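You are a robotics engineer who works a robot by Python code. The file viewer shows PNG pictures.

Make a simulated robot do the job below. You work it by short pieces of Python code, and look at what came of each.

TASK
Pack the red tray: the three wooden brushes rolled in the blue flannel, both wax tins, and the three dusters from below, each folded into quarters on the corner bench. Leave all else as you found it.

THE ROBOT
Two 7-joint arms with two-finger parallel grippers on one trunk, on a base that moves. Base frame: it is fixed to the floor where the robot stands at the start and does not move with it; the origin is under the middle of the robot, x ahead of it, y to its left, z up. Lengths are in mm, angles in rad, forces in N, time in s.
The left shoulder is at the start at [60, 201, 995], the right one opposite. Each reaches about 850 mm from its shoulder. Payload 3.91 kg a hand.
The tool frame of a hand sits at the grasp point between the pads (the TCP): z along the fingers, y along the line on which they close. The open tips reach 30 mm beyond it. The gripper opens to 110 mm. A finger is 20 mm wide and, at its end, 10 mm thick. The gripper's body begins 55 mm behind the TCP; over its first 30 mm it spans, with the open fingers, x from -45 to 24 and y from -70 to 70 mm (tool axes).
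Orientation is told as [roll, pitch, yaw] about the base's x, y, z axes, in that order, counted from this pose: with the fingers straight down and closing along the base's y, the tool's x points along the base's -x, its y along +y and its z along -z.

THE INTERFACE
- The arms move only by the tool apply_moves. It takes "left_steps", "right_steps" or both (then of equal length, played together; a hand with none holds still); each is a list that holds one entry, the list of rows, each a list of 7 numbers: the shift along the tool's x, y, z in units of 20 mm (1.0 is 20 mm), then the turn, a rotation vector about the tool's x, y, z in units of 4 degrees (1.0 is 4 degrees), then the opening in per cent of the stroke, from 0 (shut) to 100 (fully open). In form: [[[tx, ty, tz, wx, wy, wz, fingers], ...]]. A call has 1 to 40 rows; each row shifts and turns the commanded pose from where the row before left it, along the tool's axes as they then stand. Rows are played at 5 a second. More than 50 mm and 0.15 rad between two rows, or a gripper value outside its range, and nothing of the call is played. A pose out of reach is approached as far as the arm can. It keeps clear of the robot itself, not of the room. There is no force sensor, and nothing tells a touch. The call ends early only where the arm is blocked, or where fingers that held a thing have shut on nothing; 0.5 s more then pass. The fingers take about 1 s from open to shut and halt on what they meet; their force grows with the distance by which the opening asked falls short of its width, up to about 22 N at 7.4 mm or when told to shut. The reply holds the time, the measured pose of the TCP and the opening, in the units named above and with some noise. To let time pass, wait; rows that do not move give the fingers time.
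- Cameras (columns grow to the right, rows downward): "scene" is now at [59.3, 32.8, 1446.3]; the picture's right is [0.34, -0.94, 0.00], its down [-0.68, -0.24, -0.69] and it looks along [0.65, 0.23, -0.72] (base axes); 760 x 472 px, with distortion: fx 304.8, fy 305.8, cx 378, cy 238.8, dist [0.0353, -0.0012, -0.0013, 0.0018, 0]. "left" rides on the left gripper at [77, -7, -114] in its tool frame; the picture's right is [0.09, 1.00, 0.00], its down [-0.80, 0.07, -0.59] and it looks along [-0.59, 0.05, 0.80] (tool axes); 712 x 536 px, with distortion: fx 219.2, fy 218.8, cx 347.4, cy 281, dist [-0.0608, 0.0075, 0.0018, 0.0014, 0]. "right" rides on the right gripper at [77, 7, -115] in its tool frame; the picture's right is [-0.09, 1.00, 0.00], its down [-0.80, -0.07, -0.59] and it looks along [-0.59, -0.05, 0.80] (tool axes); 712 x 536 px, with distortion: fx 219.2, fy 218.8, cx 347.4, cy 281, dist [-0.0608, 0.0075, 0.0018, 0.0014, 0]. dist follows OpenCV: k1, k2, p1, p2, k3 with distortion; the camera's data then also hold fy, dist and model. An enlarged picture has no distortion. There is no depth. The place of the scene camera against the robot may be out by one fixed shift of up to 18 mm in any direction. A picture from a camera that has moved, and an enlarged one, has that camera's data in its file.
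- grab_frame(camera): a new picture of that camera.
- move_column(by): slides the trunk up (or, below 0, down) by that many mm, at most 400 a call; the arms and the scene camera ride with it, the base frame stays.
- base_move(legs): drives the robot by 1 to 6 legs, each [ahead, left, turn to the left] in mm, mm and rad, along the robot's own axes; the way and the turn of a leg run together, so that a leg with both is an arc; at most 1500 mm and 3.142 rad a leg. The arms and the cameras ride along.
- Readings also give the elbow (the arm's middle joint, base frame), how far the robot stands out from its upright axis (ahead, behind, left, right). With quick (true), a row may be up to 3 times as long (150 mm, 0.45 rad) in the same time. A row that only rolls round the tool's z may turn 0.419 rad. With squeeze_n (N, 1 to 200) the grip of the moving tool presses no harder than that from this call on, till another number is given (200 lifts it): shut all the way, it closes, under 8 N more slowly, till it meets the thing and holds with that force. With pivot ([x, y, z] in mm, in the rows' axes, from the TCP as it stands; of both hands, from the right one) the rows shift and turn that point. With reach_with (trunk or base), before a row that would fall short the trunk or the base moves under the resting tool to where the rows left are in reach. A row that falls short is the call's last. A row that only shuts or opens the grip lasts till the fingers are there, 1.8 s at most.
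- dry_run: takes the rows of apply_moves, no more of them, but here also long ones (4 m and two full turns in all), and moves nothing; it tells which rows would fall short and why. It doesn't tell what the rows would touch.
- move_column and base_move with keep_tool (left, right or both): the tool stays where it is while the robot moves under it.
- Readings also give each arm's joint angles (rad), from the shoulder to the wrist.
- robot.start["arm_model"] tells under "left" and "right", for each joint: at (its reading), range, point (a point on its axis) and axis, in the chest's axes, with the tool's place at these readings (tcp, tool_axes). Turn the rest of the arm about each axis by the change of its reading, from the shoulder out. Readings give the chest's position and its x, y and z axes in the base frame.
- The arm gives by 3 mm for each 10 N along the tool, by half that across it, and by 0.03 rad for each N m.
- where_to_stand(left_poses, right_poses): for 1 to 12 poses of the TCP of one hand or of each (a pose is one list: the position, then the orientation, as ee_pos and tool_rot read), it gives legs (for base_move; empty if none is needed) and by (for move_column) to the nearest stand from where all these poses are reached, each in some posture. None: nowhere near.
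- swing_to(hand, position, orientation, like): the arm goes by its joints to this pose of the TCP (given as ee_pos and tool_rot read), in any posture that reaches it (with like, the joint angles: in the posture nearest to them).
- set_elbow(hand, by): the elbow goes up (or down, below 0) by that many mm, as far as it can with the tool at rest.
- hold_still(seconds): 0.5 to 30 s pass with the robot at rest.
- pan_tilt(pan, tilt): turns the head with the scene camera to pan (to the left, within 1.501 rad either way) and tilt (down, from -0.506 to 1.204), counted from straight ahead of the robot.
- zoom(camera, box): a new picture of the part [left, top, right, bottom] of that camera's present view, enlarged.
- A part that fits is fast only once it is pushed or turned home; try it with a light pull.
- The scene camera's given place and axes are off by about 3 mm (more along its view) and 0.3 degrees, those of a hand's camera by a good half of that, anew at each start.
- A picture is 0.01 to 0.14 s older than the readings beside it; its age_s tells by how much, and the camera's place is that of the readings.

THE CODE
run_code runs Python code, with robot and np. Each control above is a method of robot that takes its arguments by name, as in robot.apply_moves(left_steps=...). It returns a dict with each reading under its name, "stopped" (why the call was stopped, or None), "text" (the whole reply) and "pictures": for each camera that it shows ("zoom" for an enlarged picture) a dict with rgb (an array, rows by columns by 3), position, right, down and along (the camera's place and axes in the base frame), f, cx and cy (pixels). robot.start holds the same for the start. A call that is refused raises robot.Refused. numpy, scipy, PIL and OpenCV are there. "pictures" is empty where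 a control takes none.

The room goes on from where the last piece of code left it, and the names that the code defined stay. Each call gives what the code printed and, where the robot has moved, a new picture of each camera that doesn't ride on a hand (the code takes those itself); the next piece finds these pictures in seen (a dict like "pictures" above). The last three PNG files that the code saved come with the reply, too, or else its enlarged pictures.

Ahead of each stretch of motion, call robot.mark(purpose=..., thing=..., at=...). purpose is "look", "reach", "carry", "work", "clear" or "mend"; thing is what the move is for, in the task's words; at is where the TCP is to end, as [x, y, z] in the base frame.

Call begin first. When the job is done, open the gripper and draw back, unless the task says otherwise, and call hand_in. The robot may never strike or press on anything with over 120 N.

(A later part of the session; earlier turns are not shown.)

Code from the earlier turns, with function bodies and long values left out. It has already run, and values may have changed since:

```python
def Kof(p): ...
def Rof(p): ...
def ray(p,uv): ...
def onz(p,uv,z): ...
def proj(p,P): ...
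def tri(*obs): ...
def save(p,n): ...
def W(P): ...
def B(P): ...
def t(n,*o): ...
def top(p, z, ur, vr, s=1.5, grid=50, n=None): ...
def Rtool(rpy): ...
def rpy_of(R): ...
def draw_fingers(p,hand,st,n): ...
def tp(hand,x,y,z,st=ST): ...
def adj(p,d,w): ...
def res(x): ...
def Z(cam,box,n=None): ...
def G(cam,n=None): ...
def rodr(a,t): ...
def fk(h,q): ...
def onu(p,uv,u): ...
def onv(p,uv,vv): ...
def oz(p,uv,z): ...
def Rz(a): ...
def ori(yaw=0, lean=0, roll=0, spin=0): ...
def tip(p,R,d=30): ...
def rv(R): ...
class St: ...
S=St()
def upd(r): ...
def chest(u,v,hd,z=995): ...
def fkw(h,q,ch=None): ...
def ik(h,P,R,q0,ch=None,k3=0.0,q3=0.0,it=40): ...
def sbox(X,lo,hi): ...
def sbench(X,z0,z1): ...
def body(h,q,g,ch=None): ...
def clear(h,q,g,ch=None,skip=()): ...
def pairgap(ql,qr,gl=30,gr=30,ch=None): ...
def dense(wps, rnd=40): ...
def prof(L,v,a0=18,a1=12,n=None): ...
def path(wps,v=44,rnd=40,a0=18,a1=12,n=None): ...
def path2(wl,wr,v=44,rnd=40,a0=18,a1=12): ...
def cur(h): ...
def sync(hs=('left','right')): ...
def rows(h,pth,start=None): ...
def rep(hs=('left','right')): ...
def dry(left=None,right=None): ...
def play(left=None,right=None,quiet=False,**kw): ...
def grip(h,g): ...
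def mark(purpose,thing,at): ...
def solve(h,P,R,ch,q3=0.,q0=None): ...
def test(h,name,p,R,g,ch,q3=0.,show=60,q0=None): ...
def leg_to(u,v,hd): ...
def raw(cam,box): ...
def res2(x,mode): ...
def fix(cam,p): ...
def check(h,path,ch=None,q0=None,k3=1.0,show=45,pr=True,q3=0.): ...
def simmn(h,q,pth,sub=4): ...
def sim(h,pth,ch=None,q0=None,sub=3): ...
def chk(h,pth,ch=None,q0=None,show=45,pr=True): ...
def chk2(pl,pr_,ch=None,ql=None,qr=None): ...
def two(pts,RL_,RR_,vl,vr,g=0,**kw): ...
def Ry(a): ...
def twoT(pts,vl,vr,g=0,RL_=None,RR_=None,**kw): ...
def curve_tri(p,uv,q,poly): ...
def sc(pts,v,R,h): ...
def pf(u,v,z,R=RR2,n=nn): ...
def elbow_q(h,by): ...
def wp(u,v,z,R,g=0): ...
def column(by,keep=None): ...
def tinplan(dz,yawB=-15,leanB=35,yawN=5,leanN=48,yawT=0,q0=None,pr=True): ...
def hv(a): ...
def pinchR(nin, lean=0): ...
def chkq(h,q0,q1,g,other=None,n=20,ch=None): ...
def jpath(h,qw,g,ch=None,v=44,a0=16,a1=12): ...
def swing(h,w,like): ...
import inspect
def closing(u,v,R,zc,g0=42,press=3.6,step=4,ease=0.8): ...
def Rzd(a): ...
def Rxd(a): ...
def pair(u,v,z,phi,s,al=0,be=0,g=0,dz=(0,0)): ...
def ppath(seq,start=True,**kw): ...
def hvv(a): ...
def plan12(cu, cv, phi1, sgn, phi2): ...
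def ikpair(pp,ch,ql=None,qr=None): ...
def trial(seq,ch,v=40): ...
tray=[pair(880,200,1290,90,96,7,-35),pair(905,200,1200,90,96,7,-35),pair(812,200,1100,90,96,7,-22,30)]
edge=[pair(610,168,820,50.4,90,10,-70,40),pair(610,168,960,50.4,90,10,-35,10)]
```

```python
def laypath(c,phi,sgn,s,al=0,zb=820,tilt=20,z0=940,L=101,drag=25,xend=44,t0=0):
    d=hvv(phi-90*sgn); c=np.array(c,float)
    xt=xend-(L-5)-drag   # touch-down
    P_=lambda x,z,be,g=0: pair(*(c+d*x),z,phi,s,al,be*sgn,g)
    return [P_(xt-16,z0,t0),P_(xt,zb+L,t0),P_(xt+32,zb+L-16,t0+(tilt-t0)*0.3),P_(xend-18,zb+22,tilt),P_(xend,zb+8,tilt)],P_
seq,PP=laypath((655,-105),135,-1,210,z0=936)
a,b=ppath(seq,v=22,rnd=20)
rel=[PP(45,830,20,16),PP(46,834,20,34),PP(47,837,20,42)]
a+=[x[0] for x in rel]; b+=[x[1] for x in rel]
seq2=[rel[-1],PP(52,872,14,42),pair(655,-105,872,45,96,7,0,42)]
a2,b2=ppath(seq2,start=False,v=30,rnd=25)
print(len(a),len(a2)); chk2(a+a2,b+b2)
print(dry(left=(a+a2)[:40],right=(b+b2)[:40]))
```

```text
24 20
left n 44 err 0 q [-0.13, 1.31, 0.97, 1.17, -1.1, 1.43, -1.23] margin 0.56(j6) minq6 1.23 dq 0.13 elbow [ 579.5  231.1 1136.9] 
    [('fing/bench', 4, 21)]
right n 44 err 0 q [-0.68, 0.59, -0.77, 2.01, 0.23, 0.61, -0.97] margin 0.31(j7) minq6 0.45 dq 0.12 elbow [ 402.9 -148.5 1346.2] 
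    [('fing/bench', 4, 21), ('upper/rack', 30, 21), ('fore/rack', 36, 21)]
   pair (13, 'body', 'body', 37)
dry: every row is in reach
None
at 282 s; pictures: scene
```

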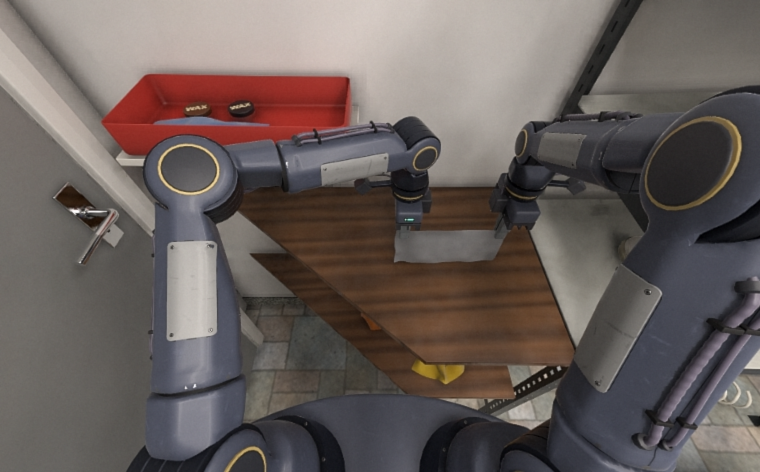

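```python
mark('work','grey duster',B(W(a[-1][0])) if False else a[-1][0])
a2,b2=ppath([rel[-1],PP(50,874,12,42)],start=False,v=24)
play(left=a+a2,right=b+b2)
z1=Z('scene',[370,210,550,340],'z1.png')
z2=Z('left',[150,100,550,400],'z2.png')
z3=Z('right',[150,100,550,400],'z3.png')
```

```text
left at [541.6 -70.5 903.1] off [ 0.6  0.  -0.2] rot off [-0.1 -0.1 -0.1] gap 42.6 q [-0.45, 1.05, 0.69, 1.7, -1.08, 1.26, 0.88] elbow [ 519.2  179.5 1244. ]
  right at [ 689.2 -220.1  902.1] off [-0.3 -1.1 -1.2] rot off [-0.  0. -0.] gap 41.8 q [-0.03, 0.54, -0.25, 1.76, -0.07, 0.68, -2.5] elbow [ 429.2 -255.9 1317. ]
  t 288.8 chest [ 196.4   38.4 1043.4] hd 0.1 stopped None
at 289 s; pictures: scene, z1.png, z2.png, z3.png
```

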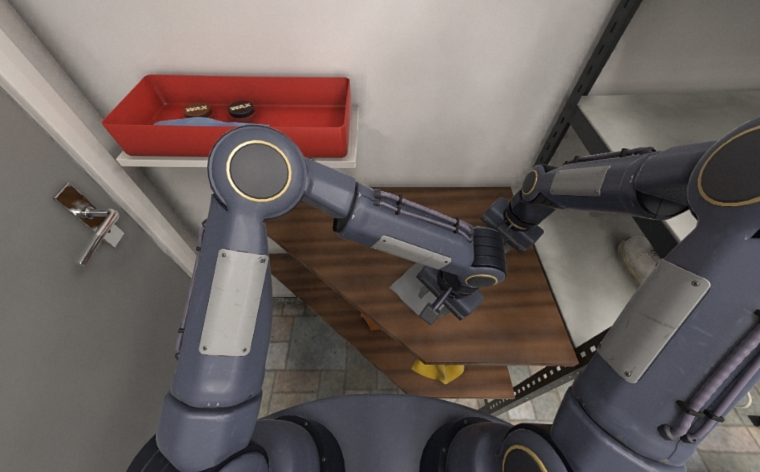

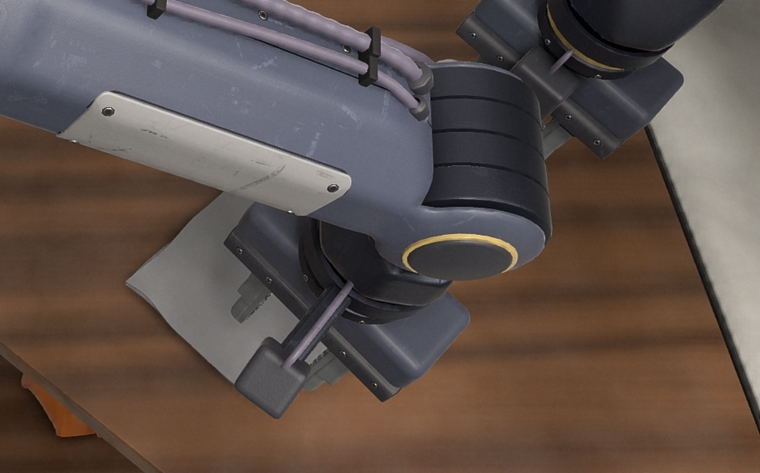

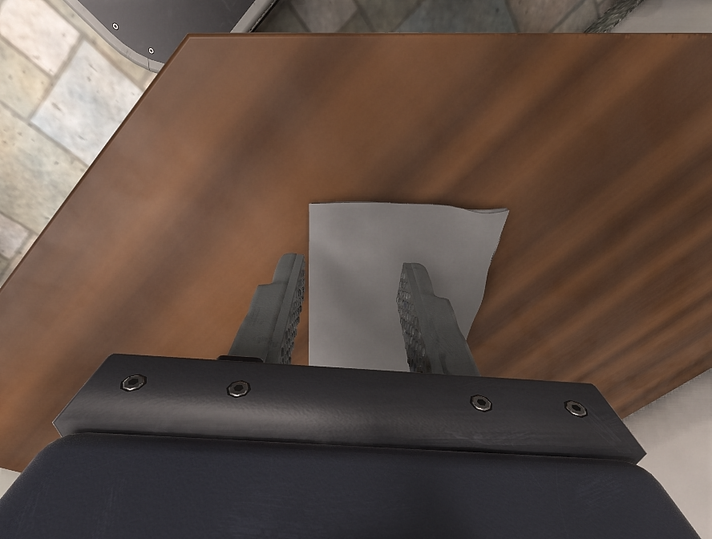

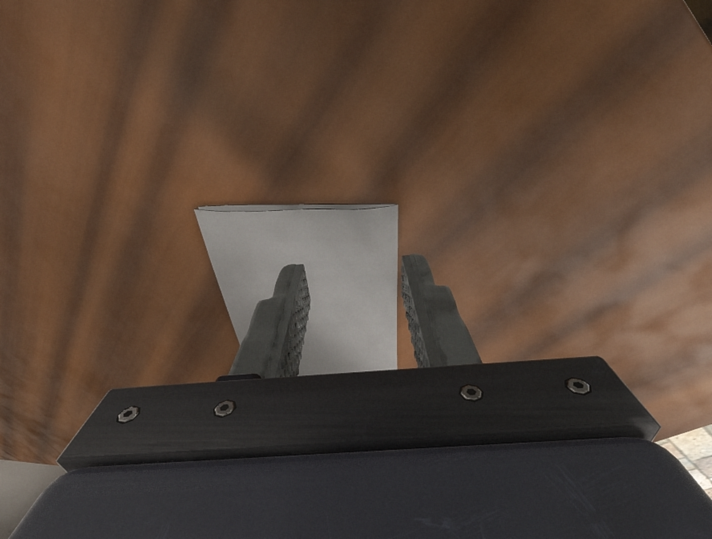

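```python
c1=oz(z2,(309,204),823); c2=oz(z2,(509,209),823); c3=oz(z3,(398,205),823); c4=oz(z3,(194,209),823)
print(c1,c2,c3,c4, oz(z1,(126,285),823))
print('widths',np.linalg.norm(c1-c2),np.linalg.norm(c3-c4),'len',np.linalg.norm(c1-c3),np.linalg.norm(c2-c4))
m1=(c1+c3)/2; m2=(c2+c4)/2; cc=(m1+m2)/2; phi=np.degrees(np.arctan2(*(m2-m1)[[1,0]]))
print(m1,m2,cc,phi)
s2=96
seq2=[pair(cc[0],cc[1],872,112,170,3,8,42),pair(cc[0],cc[1],868,80,125,6,3,42),pair(cc[0],cc[1],850,phi,s2,7,0,42)]
a2,b2=ppath(seq2,v=30,rnd=30)
print(len(a2)); chk2(a2,b2); dry(left=a2,right=b2)
```

```text
[523.4 -64.3 823. ] [609.4  20.7 823. ] [ 693.8 -238.   823. ] [ 781.1 -151.7  823. ] [608.1  21.  823. ]
widths 120.89450756951244 122.66544370446128 len 243.3935881004246 243.30471239071585
[ 608.6 -151.1  823. ] [695.2 -65.5 823. ] [ 651.9 -108.3  823. ] 44.66402937301503
20
left n 20 err 0 q [-0.11, 1.36, 0.97, 1.18, -1.14, 1.4, -1.22] margin 0.61(j6) minq6 1.20 dq 0.15 elbow [ 583.1  229.3 1123. ] 
    [('fing/bench', 29, 19)]
right n 20 err 0 q [-0.6, 0.62, -0.7, 2.03, 0.23, 0.53, -0.97] margin 0.58(j7) minq6 0.53 dq 0.11 elbow [ 419.  -154.1 1339.1] 
    [('fing/bench', 29, 19)]
   pair (28, 'body', 'body', 18)
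dry: every row is in reach
at 289 s; pictures: scene
```

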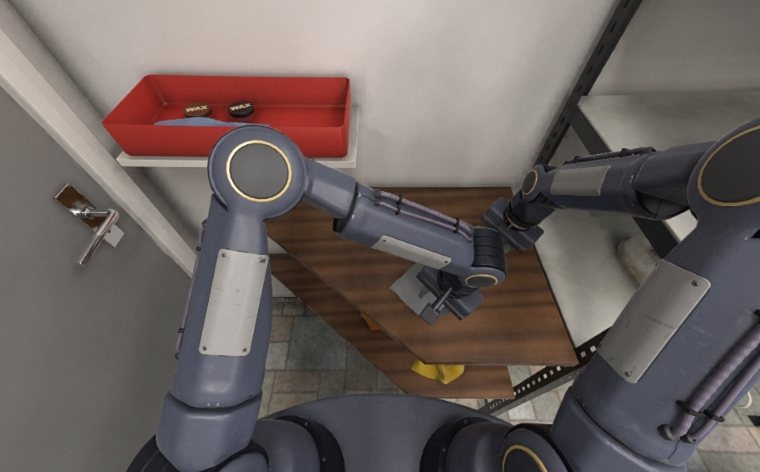

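```python
mark('reach','grey duster',a2[-1][0])
play(left=a2,right=b2)
z2=Z('left',[150,130,550,400],'z2.png')
z3=Z('right',[150,130,550,400],'z3.png')
z1=Z('scene',[370,210,550,340],'z1.png')
```

```text
left at [689.9 -72.  878.9] off [ 1.2 -0.  -0.9] rot off [ 0.1 -0.1  0. ] gap 42.6 q [-0.12, 1.36, 0.97, 1.18, -1.14, 1.4, -1.22] elbow [ 581.9  229.8 1123. ]
  right at [ 616.  -145.8  878.5] off [ 0.8 -1.1 -1.3] rot off [ 0.1  0.2 -0.1] gap 41.8 q [-0.6, 0.62, -0.71, 2.03, 0.25, 0.54, -1.0] elbow [ 418.7 -150.8 1339. ]
  t 293.3 chest [ 196.7   39.  1043.3] hd 0.1 stopped None
at 293 s; pictures: scene, z2.png, z3.png, z1.png
```

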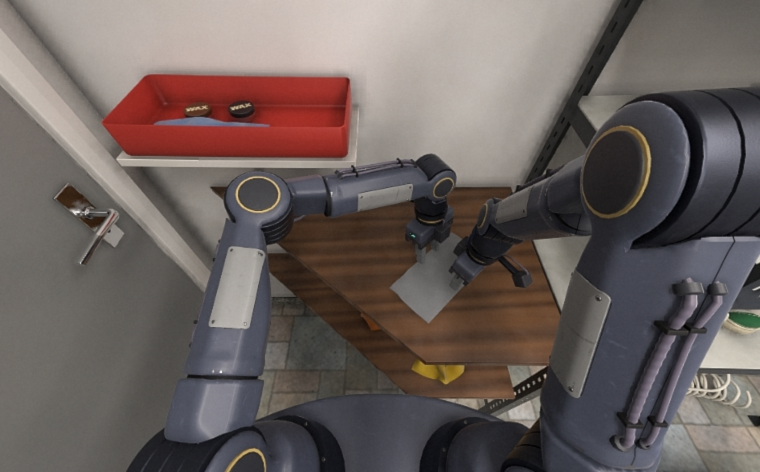

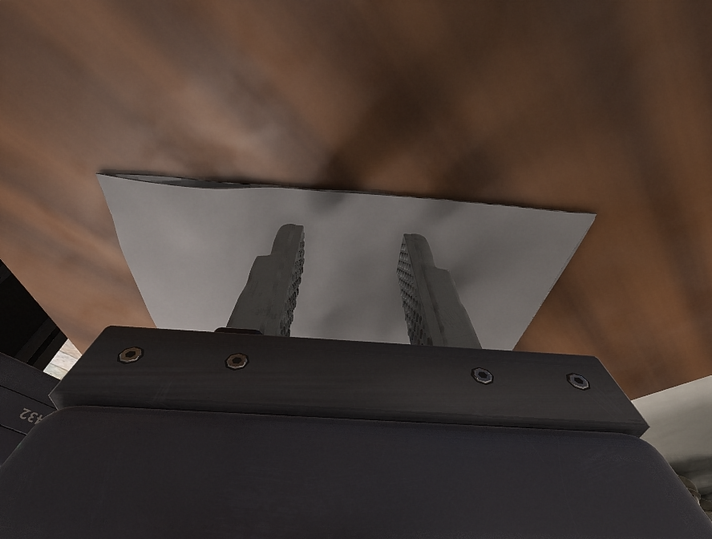

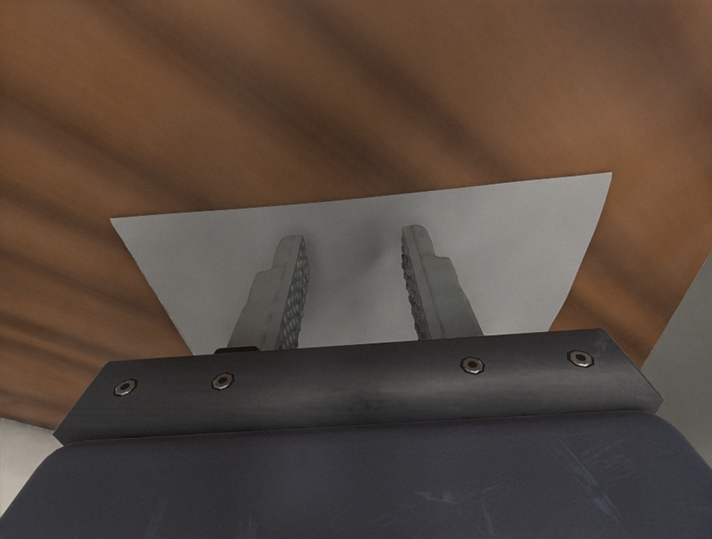

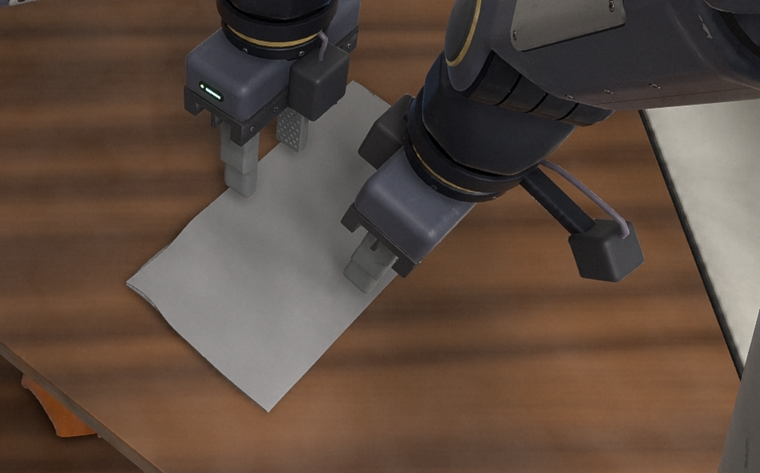

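```python
e=hvv(phi)
print('left edge',(oz(z2,(353,192),823)[:2]-cc[:2])@e,'right edge',(oz(z3,(353,197),823)[:2]-cc[:2])@e)
def tipof(w): return w[0]+30*w[1][:,2]
l,r=pair(cc[0]-0.7*e[0],cc[1]-0.7*e[1],820,phi,94,7,0,42,dz=(0.3,0.7))
a2,b2=path2([cur('left'),l],[cur('right'),r],v=12,a0=8,a1=4)
mark('work','grey duster',l[0])
play(left=a2,right=b2)
tl,tr=tipof(l),tipof(r)
z2=Z('left',[200,170,500,380],'z2.png')
z3=Z('right',[200,170,500,380],'z3.png')
```

```text
left edge 63.15651475720498 right edge -60.84778342418398
  left at [688.4 -73.4 853.5] off [ 0.9 -0.2  3.4] rot off [ 0.1 -0.3  0.1] gap 42.6 q [-0.11, 1.4, 0.94, 1.19, -1.16, 1.35, -1.21] elbow [ 584.4  227.9 1112. ]
  right at [ 615.3 -145.5  852.3] off [-0.  -1.1  1.8] rot off [-0.1  0.1 -0.1] gap 41.8 q [-0.52, 0.68, -0.64, 2.04, 0.29, 0.45, -1.03] elbow [ 439.6 -151.6 1326. ]
  t 294.4 chest [ 195.9   39.1 1043.7] hd 0.1 stopped None
at 294 s; pictures: scene, z2.png, z3.png
```

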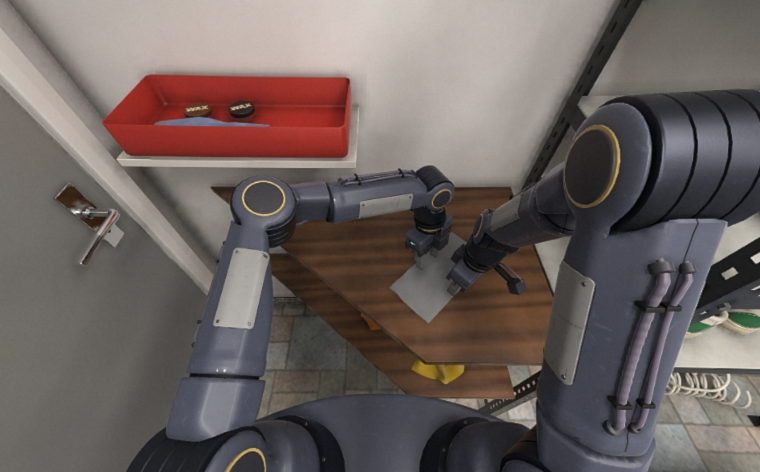

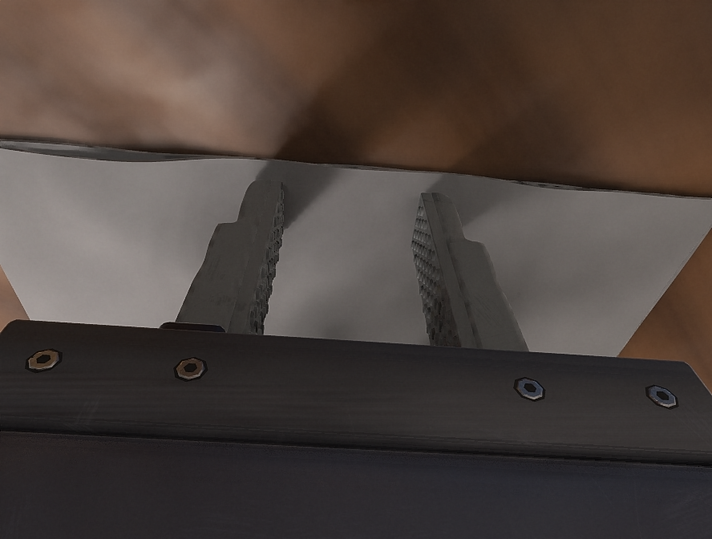

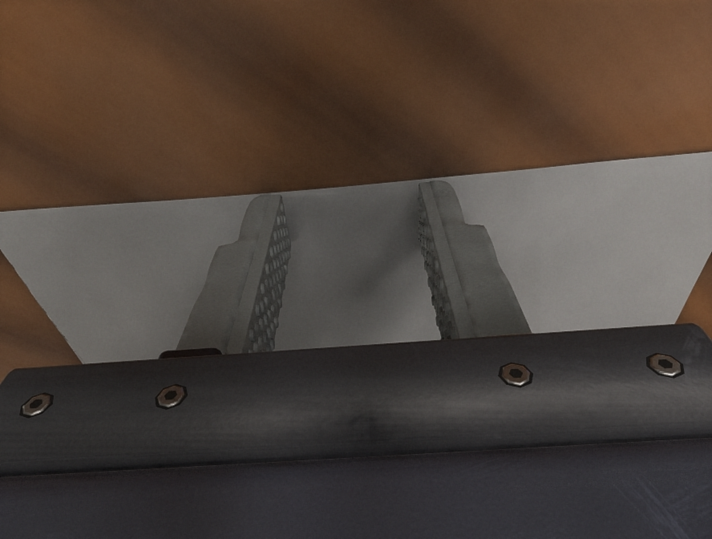

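```python
cl=closing(tl[0],tl[1],l[1],823.8,press=3.7); cr=closing(tr[0],tr[1],r[1],823.4,press=3.6)
play(left=cl[:4],right=cr[:4])
z2=Z('left',[200,170,500,380],'z2.png')
z3=Z('right',[200,170,500,380],'z3.png')
z1=Z('scene',[370,210,550,340],'z1.png')
```

```text
left at [688.6 -73.2 853.5] off [1.2 0.  3.6] rot off [ 0.  -0.2  0.1] gap 25.5 q [-0.11, 1.4, 0.94, 1.18, -1.16, 1.35, -1.21] elbow [ 584.1  227.  1112. ]
  right at [ 615.8 -145.   852.2] off [ 0.4 -0.5  2.6] rot off [-0.3  0.1 -0.1] gap 25.8 q [-0.52, 0.69, -0.65, 2.04, 0.28, 0.46, -1.03] elbow [ 440.2 -149.7 1326. ]
  t 295.7 chest [ 195.7   39.3 1043.3] hd 0.1 stopped None
at 296 s; pictures: scene, z2.png, z3.png, z1.png
```

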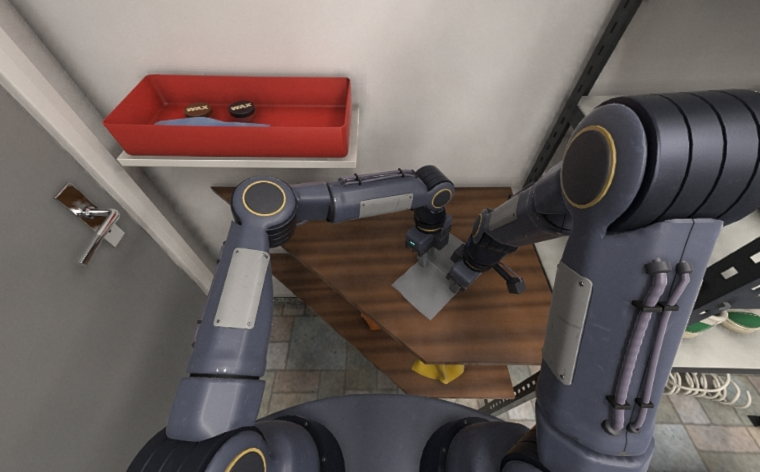

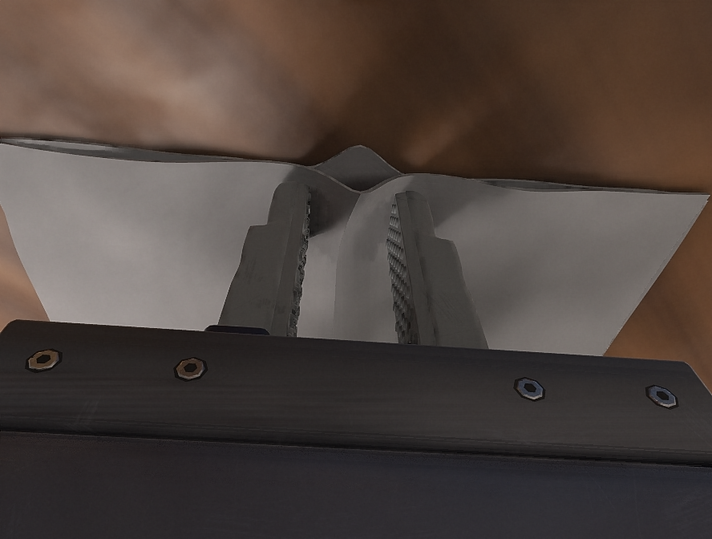

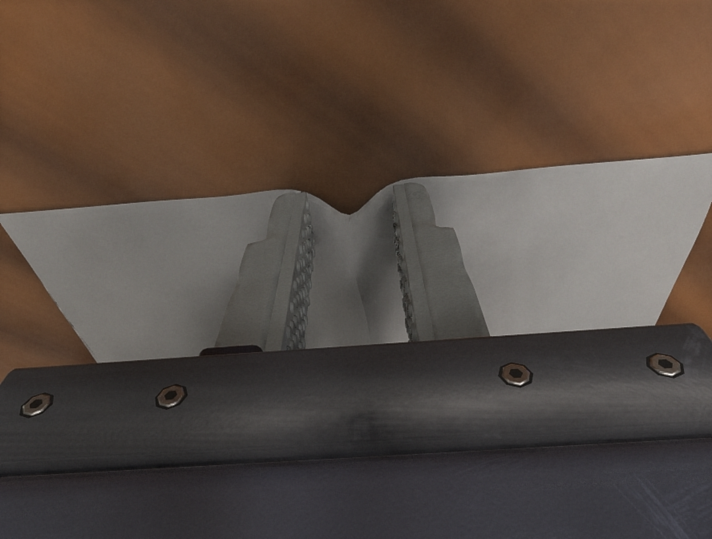

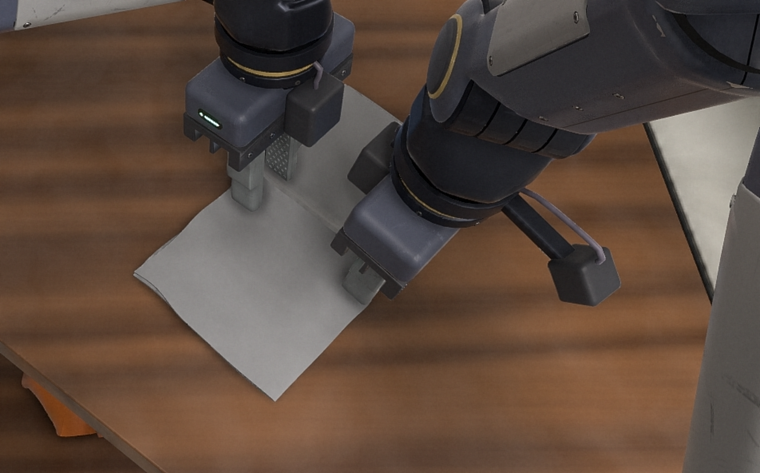

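```python
z2=Z('left',[300,205,410,290],'z2.png')
z3=Z('right',[295,215,405,300],'z3.png')
z1=Z('scene',[410,235,470,285],'z1.png')
```

```text
at 296 s; pictures: z2.png, z3.png, z1.png
```

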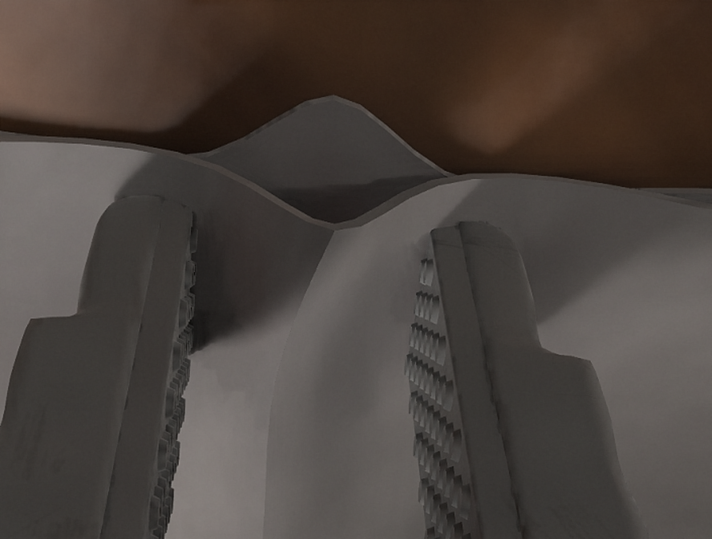

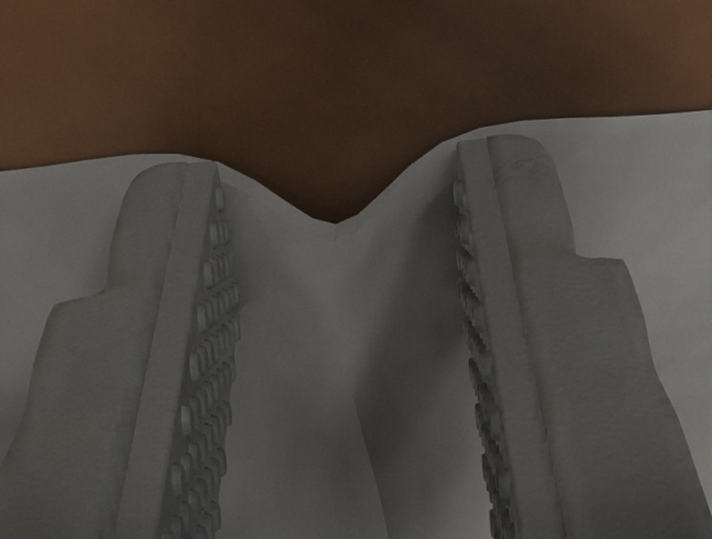

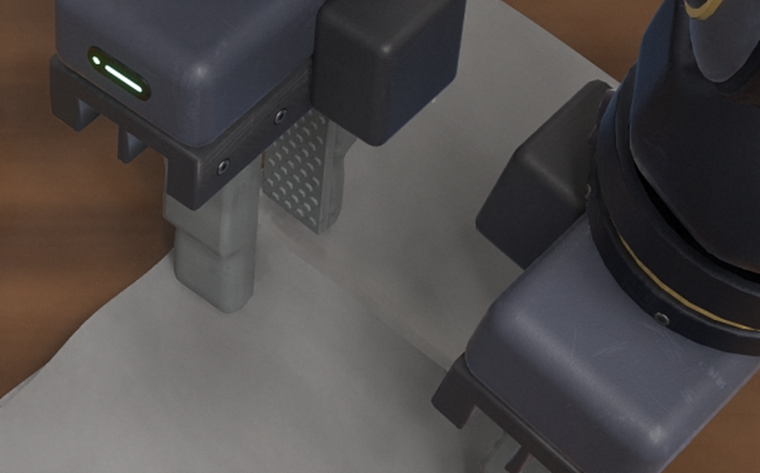

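```python
print([round(float(w[2])) for w in cl])
play(left=cl[4:7],right=cr[4:7])
z2=Z('left',[290,195,420,295],'z2.png')
z3=Z('right',[285,205,415,305],'z3.png')
z1=Z('scene',[400,230,490,300],'z1.png')
```

```text
[38, 34, 30, 26, 22, 18, 14, 8, 0, 0, 0]
  left at [688.6 -73.5 853.5] off [ 1.2 -0.3  3.6] rot off [ 0.  -0.4 -0.2] gap 13.3 q [-0.11, 1.4, 0.94, 1.18, -1.16, 1.35, -1.22] elbow [ 584.1  227.  1112. ]
  right at [ 616.2 -144.8  852.2] off [ 0.8 -0.4  2.6] rot off [-0.3  0.1 -0.1] gap 14.4 q [-0.53, 0.69, -0.65, 2.03, 0.28, 0.46, -1.03] elbow [ 440.2 -149.7 1326. ]
  t 297.1 chest [ 195.7   39.3 1043.3] hd 0.1 stopped None
at 297 s; pictures: scene, z2.png, z3.png, z1.png
```

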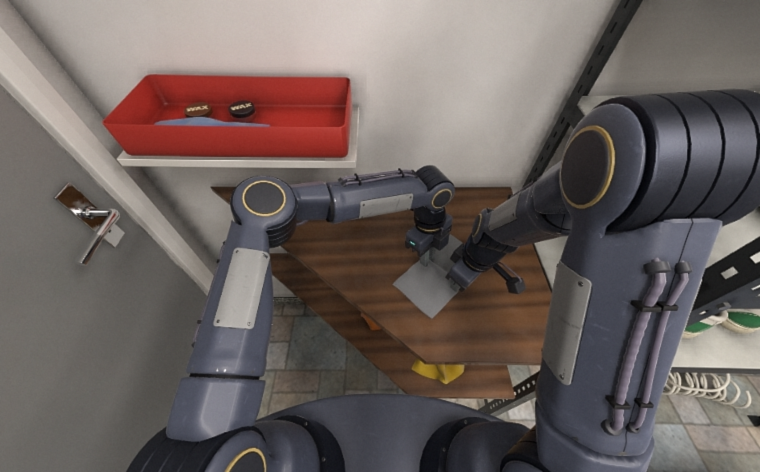

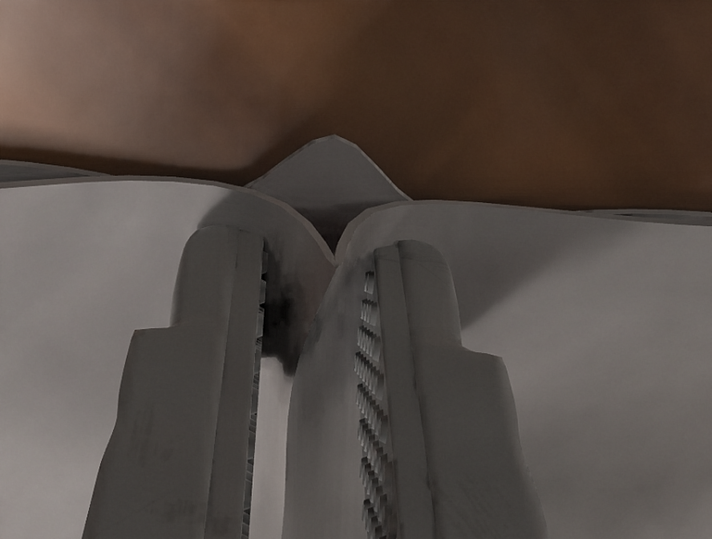

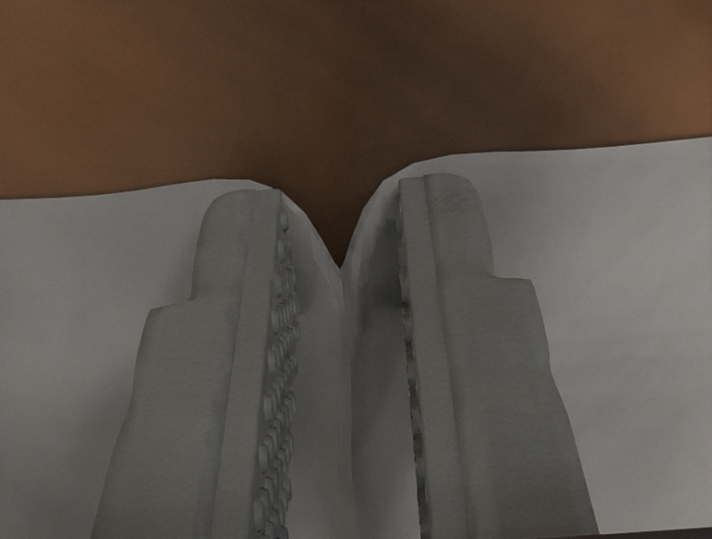

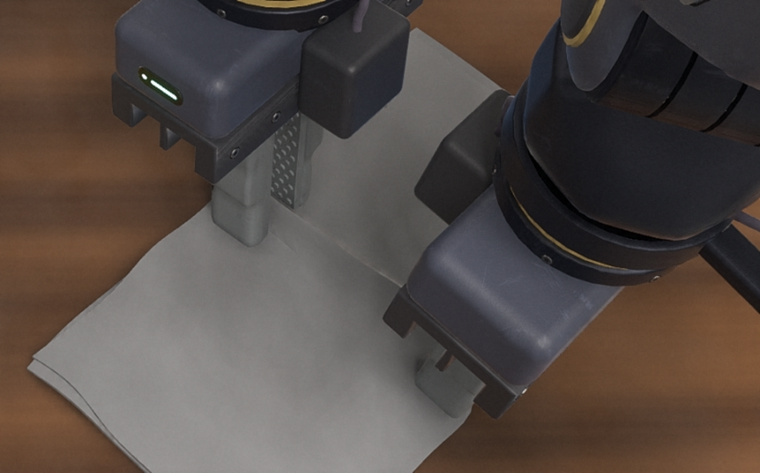

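```python
rr=cr[7:]+[wp(tr[0],tr[1],z,r[1],0) for z in (826,831,836,840)]
play(right=rr)
z2=Z('left',[290,195,420,295],'z2.png')
z3=Z('right',[270,180,430,305],'z3.png')
z1=Z('scene',[390,225,500,320],'z1.png')
```

```text
right at [ 615.7 -144.8  869.1] off [ 0.3 -0.4 -0.7] rot off [ 0.1  0.1 -0.1] gap 1.9 q [-0.56, 0.64, -0.68, 2.03, 0.26, 0.5, -1.0] elbow [ 425.7 -152.1 1335. ]
  t 300.1 chest [ 196.2   39.2 1043.3] hd 0.1 stopped None
at 300 s; pictures: scene, z2.png, z3.png, z1.png
```

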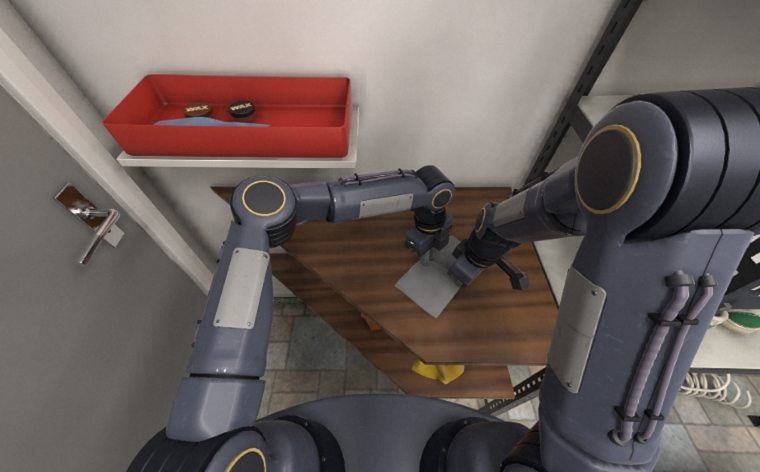

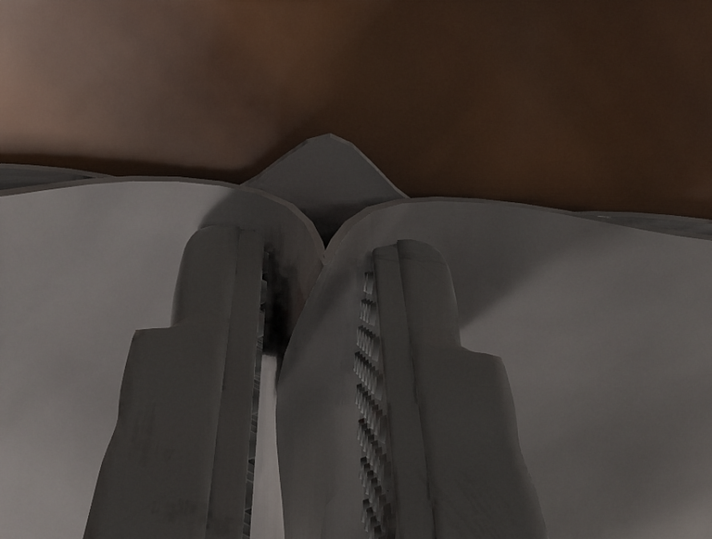

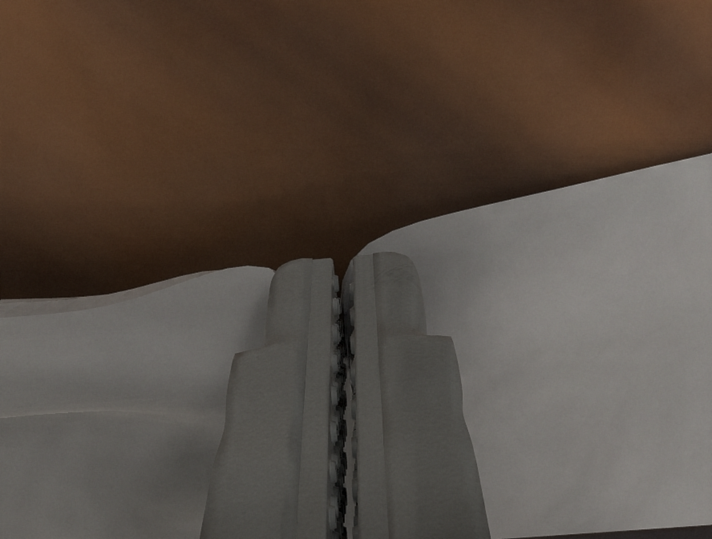

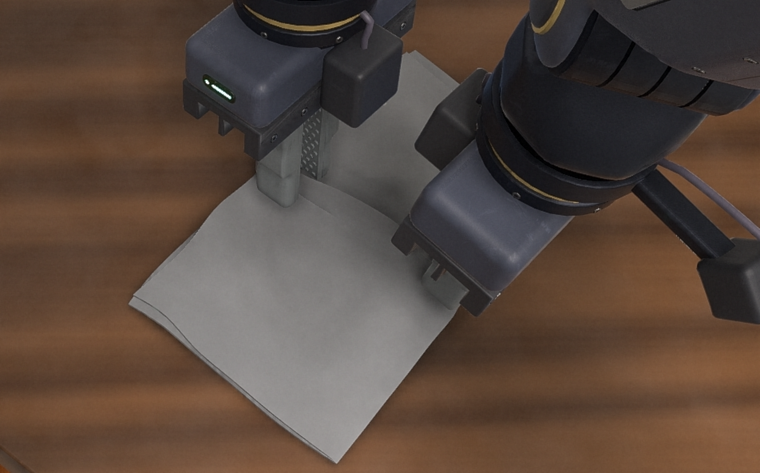

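```python
ll=cl[7:]
play(left=ll,quiet=True)
l2,r2=wp(tl[0],tl[1],856,l[1],0),wp(tr[0],tr[1],856,r[1],0)
a2,b2=path2([cur('left'),l2],[cur('right'),r2],v=10,a0=6,a1=5)
play(left=a2,right=b2)
z2=Z('left',[250,160,460,320],'z2.png')
z3=Z('right',[250,160,460,320],'z3.png')
z1=Z('scene',[390,225,500,320],'z1.png')
```

```text
left at [688.2 -73.4 885.5] off [ 0.7 -0.1 -0.3] rot off [ 0.  -0.2 -0.3] gap 2.7 q [-0.12, 1.35, 0.98, 1.18, -1.14, 1.41, -1.22] elbow [ 580.6  229.2 1126. ]
  right at [ 615.7 -145.2  885. ] off [ 0.3 -0.8 -0.8] rot off [ 0.1  0.1 -0.1] gap 1.9 q [-0.63, 0.61, -0.74, 2.03, 0.26, 0.56, -1.0] elbow [ 412.1 -148.6 1342. ]
  t 302.8 chest [ 196.6   39.  1042.8] hd 0.1 stopped None
at 303 s; pictures: scene, z2.png, z3.png, z1.png
```

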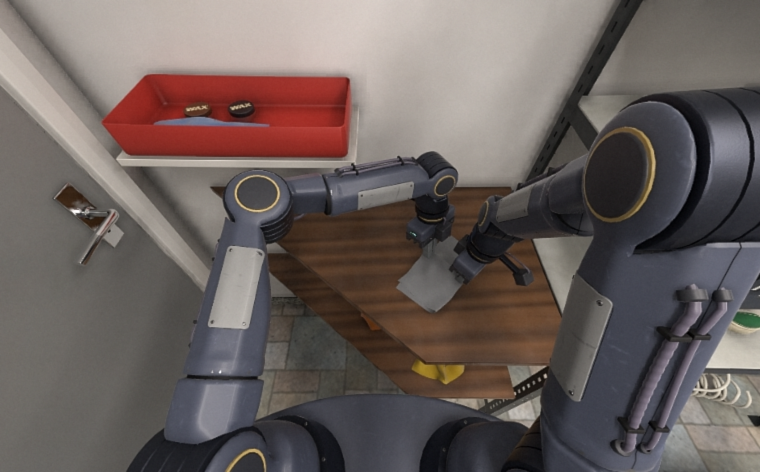

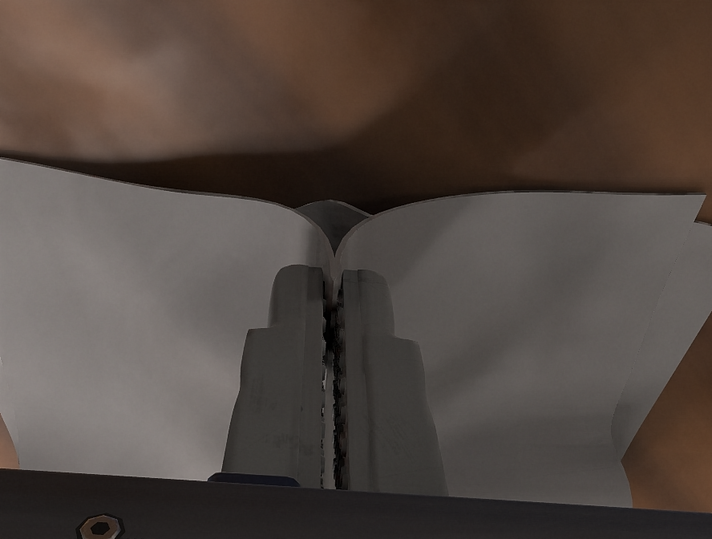

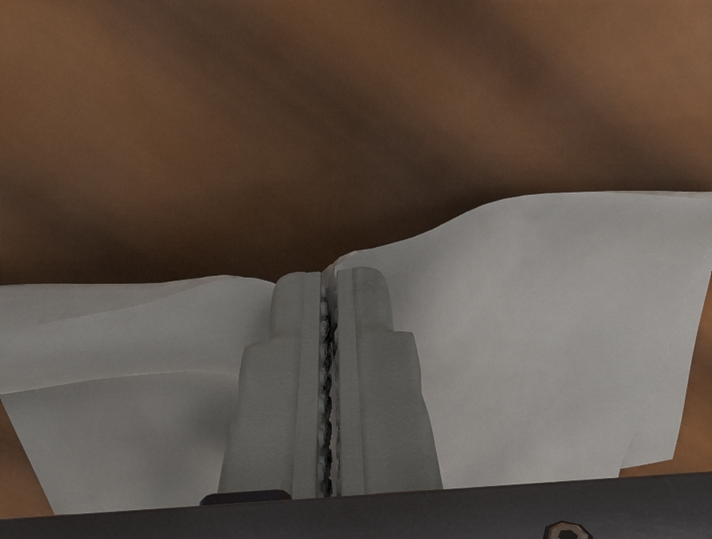

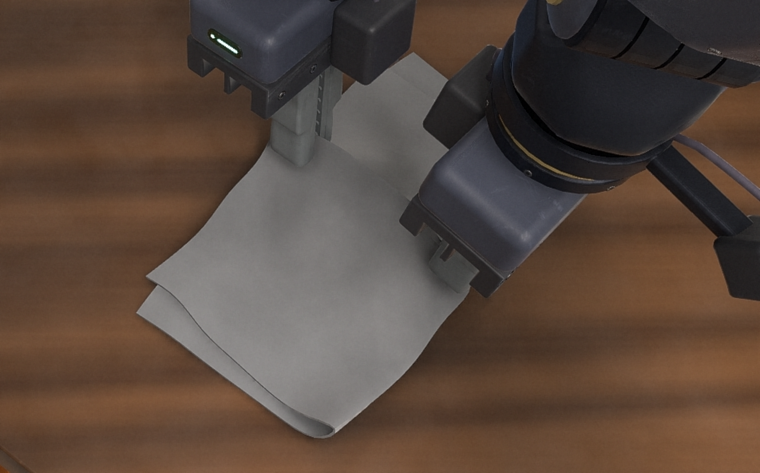

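```python
def loc(p): 
    d=p[:2]-cc[:2]; return np.round([d@hvv(phi-90),d@e,p[2]],1)   # along the long side (far +), across (open edge +)
print('near: top open corner',loc(oz(z1,(147,276),824)),'bottom open corner',loc(oz(z1,(137,314),822)),'crease corner',loc(oz(z1,(325,437),823)))
print('far: top open',loc(oz(z2,(706,195),824)),'bottom',loc(oz(z1,(415,53),822)))
print('kink',loc(oz(z2,(332,200),822)))
zl=Z('left',[130,100,580,400],'z2.png'); zr=Z('right',[130,100,580,400],'z3.png')
```

```text
near: top open corner [-93.5  60.2 824. ] bottom open corner [-111.    49.9  822. ] crease corner [-95.4 -53.  823. ]
far: top open [ 90.5  66.2 824. ] bottom [111.6  54.6 822. ]
kink [ -1.2  55.8 822. ]
at 303 s; pictures: z2.png, z3.png
```

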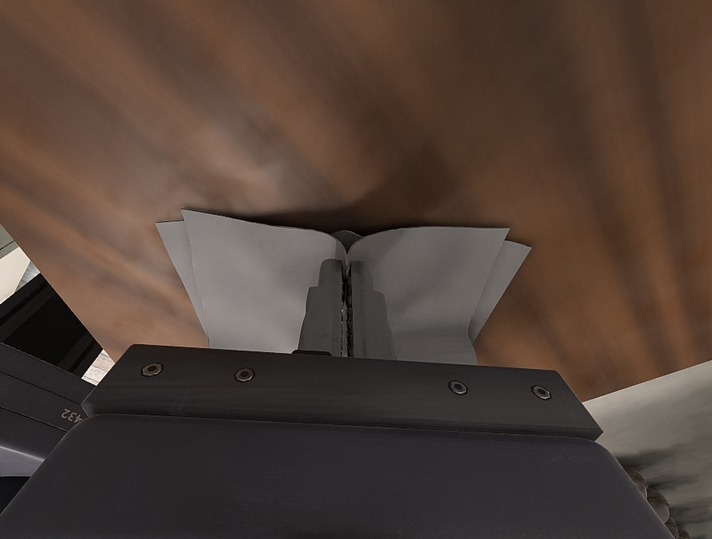

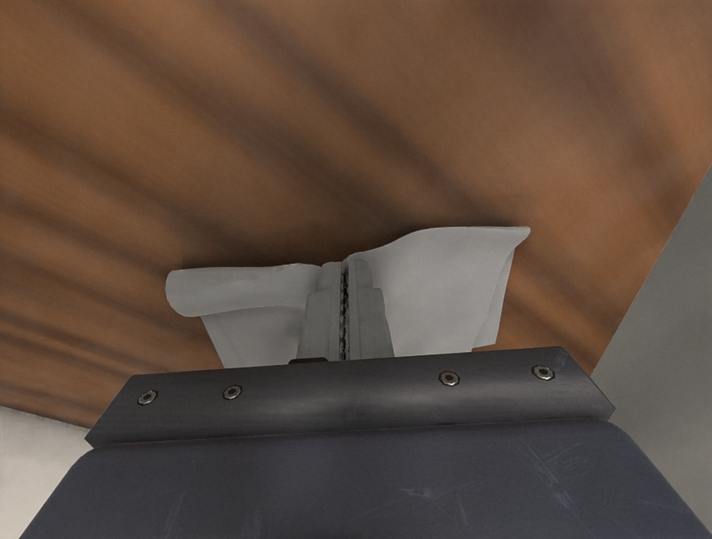

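```python
sh=-4*e
tl2=tl[:2]+sh; tr2=tr[:2]+sh
a2,b2=path2([cur('left'),wp(*tl2,822.2,l[1],0)],[cur('right'),wp(*tr2,821.8,r[1],0)],v=10,a0=6,a1=4)
for g in (14,20,26,32,38,44,50,56,62,66):
    a2.append(wp(*tl2,821.6,l[1],g)); b2.append(wp(*tr2,821.2,r[1],g))
a2+= [wp(*tl2,826,l[1],66),wp(*tl2,834,l[1],66)]; b2+=[wp(*tr2,826,r[1],66),wp(*tr2,834,r[1],66)]
mark('mend','grey duster',a2[-1][0])
play(left=a2,right=b2)
z2=Z('left',[130,120,580,400],'z2.png'); z3=Z('right',[130,120,580,400],'z3.png')
z1=Z('scene',[380,215,510,330],'z1.png')
```

```text
left at [685.4 -76.  863.7] off [ 0.8  0.1 -0.1] rot off [-0.2 -0.2 -0.3] gap 65.7 q [-0.12, 1.37, 0.94, 1.19, -1.14, 1.36, -1.21] elbow [ 583.1  227.3 1119. ]
  right at [ 612.5 -147.6  863.3] off [-0.  -0.4 -0.5] rot off [ 0.2  0.4 -0.2] gap 66.5 q [-0.55, 0.65, -0.68, 2.05, 0.28, 0.49, -1.03] elbow [ 428.8 -152.2 1333. ]
  t 307.1 chest [ 196.5   39.  1042.7] hd 0.1 stopped None
at 307 s; pictures: scene, z2.png, z3.png, z1.png
```

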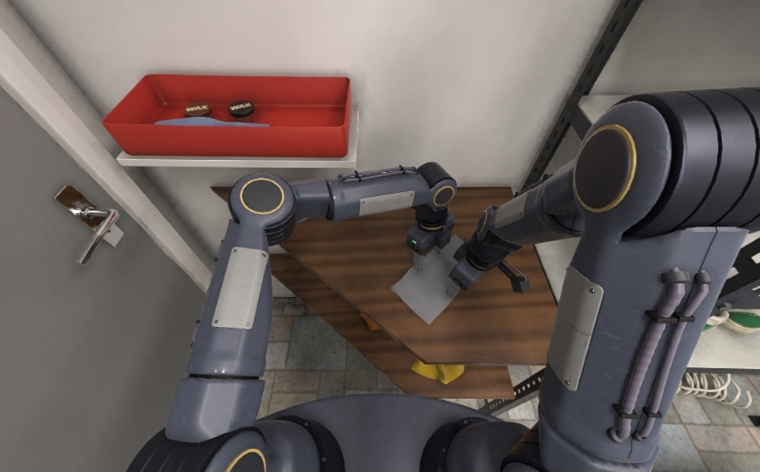

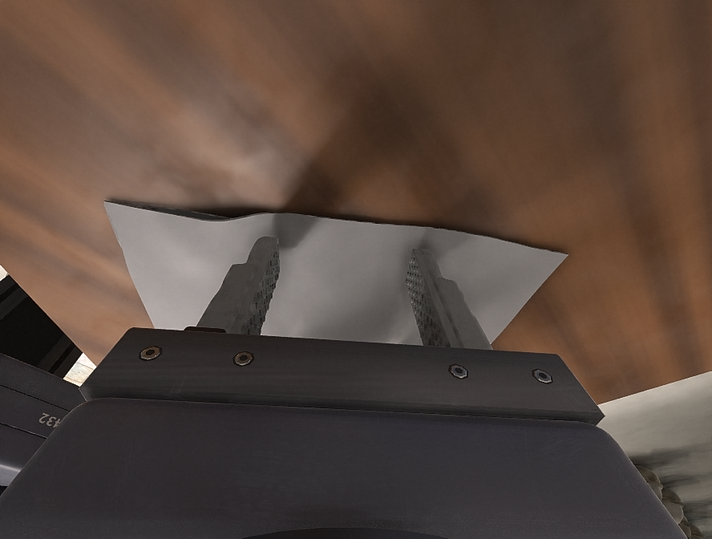

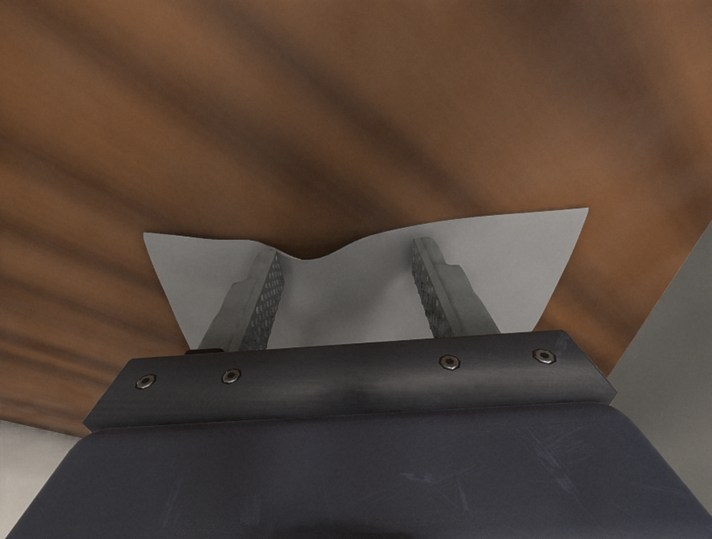

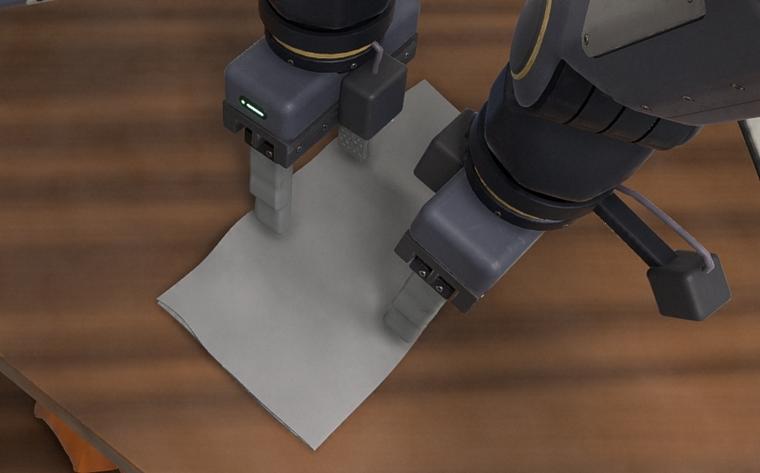

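```python
o1=loc(oz(z2,(104,201),823)); o2=loc(oz(z2,(569,254),823)); k1=loc(oz(z3,(589,208),823)); k2=loc(oz(z3,(143,233),823))
print(o1,o2,k1,k2,'edge mid',loc(oz(z2,(345,220),823)),'crease mid',loc(oz(z3,(305,260),823)),loc(oz(z3,(380,232),823)))
print(loc(oz(z1,(157,300),823)),loc(oz(z1,(314,450),823)),loc(oz(z1,(426,79),823)))
print('tips',loc(np.r_[tl2,0]),loc(np.r_[tr2,0]))
```

```text
[-119.    59.4  823. ] [121.2  49.9 823. ] [-122.8  -63.3  823. ] [101.2 -72.8 823. ] edge mid [ -1.9  59.5 823. ] crease mid [ 22.2 -47.5 823. ] [-19.4 -60.7 823. ]
[-120.6   58.7  823. ] [-124.5  -62.7  823. ] [122.5  49.5 823. ]
tips [ 0.  42.3  0. ] [ -0.  -51.7   0. ]
at 307 s; pictures: none, as the robot has not moved
```

```python
def glob(al_,ac): return cc[:2]+al_*hvv(phi-90)+ac*e
tl3=glob(0.7,44)
a2=[wp(*tl3,834,l[1],50),wp(*tl3,830,l[1],42),wp(*tl3,825,l[1],42),wp(*tl3,820.1,l[1],42),wp(*tl3,820.1,l[1],42)]
cl=closing(*tl3,l[1],823.8,press=3.7)
mark('work','grey duster',a2[-1][0])
play(left=a2+cl[:4])
z2=Z('left',[250,170,460,330],'z2.png'); z3=Z('right',[200,170,500,380],'z3.png')
z1=Z('scene',[380,215,510,330],'z1.png')
```

```text
left at [687.5 -75.6 853.3] off [ 1.2 -0.2  3.4] rot off [ 0.  -0.2 -0.3] gap 26.6 q [-0.11, 1.4, 0.95, 1.18, -1.18, 1.36, -1.21] elbow [ 585.   226.7 1109. ]
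  t 310.1 chest [ 196.1   39.1 1042.9] hd 0.1 stopped None
at 310 s; pictures: scene, z2.png, z3.png, z1.png
```

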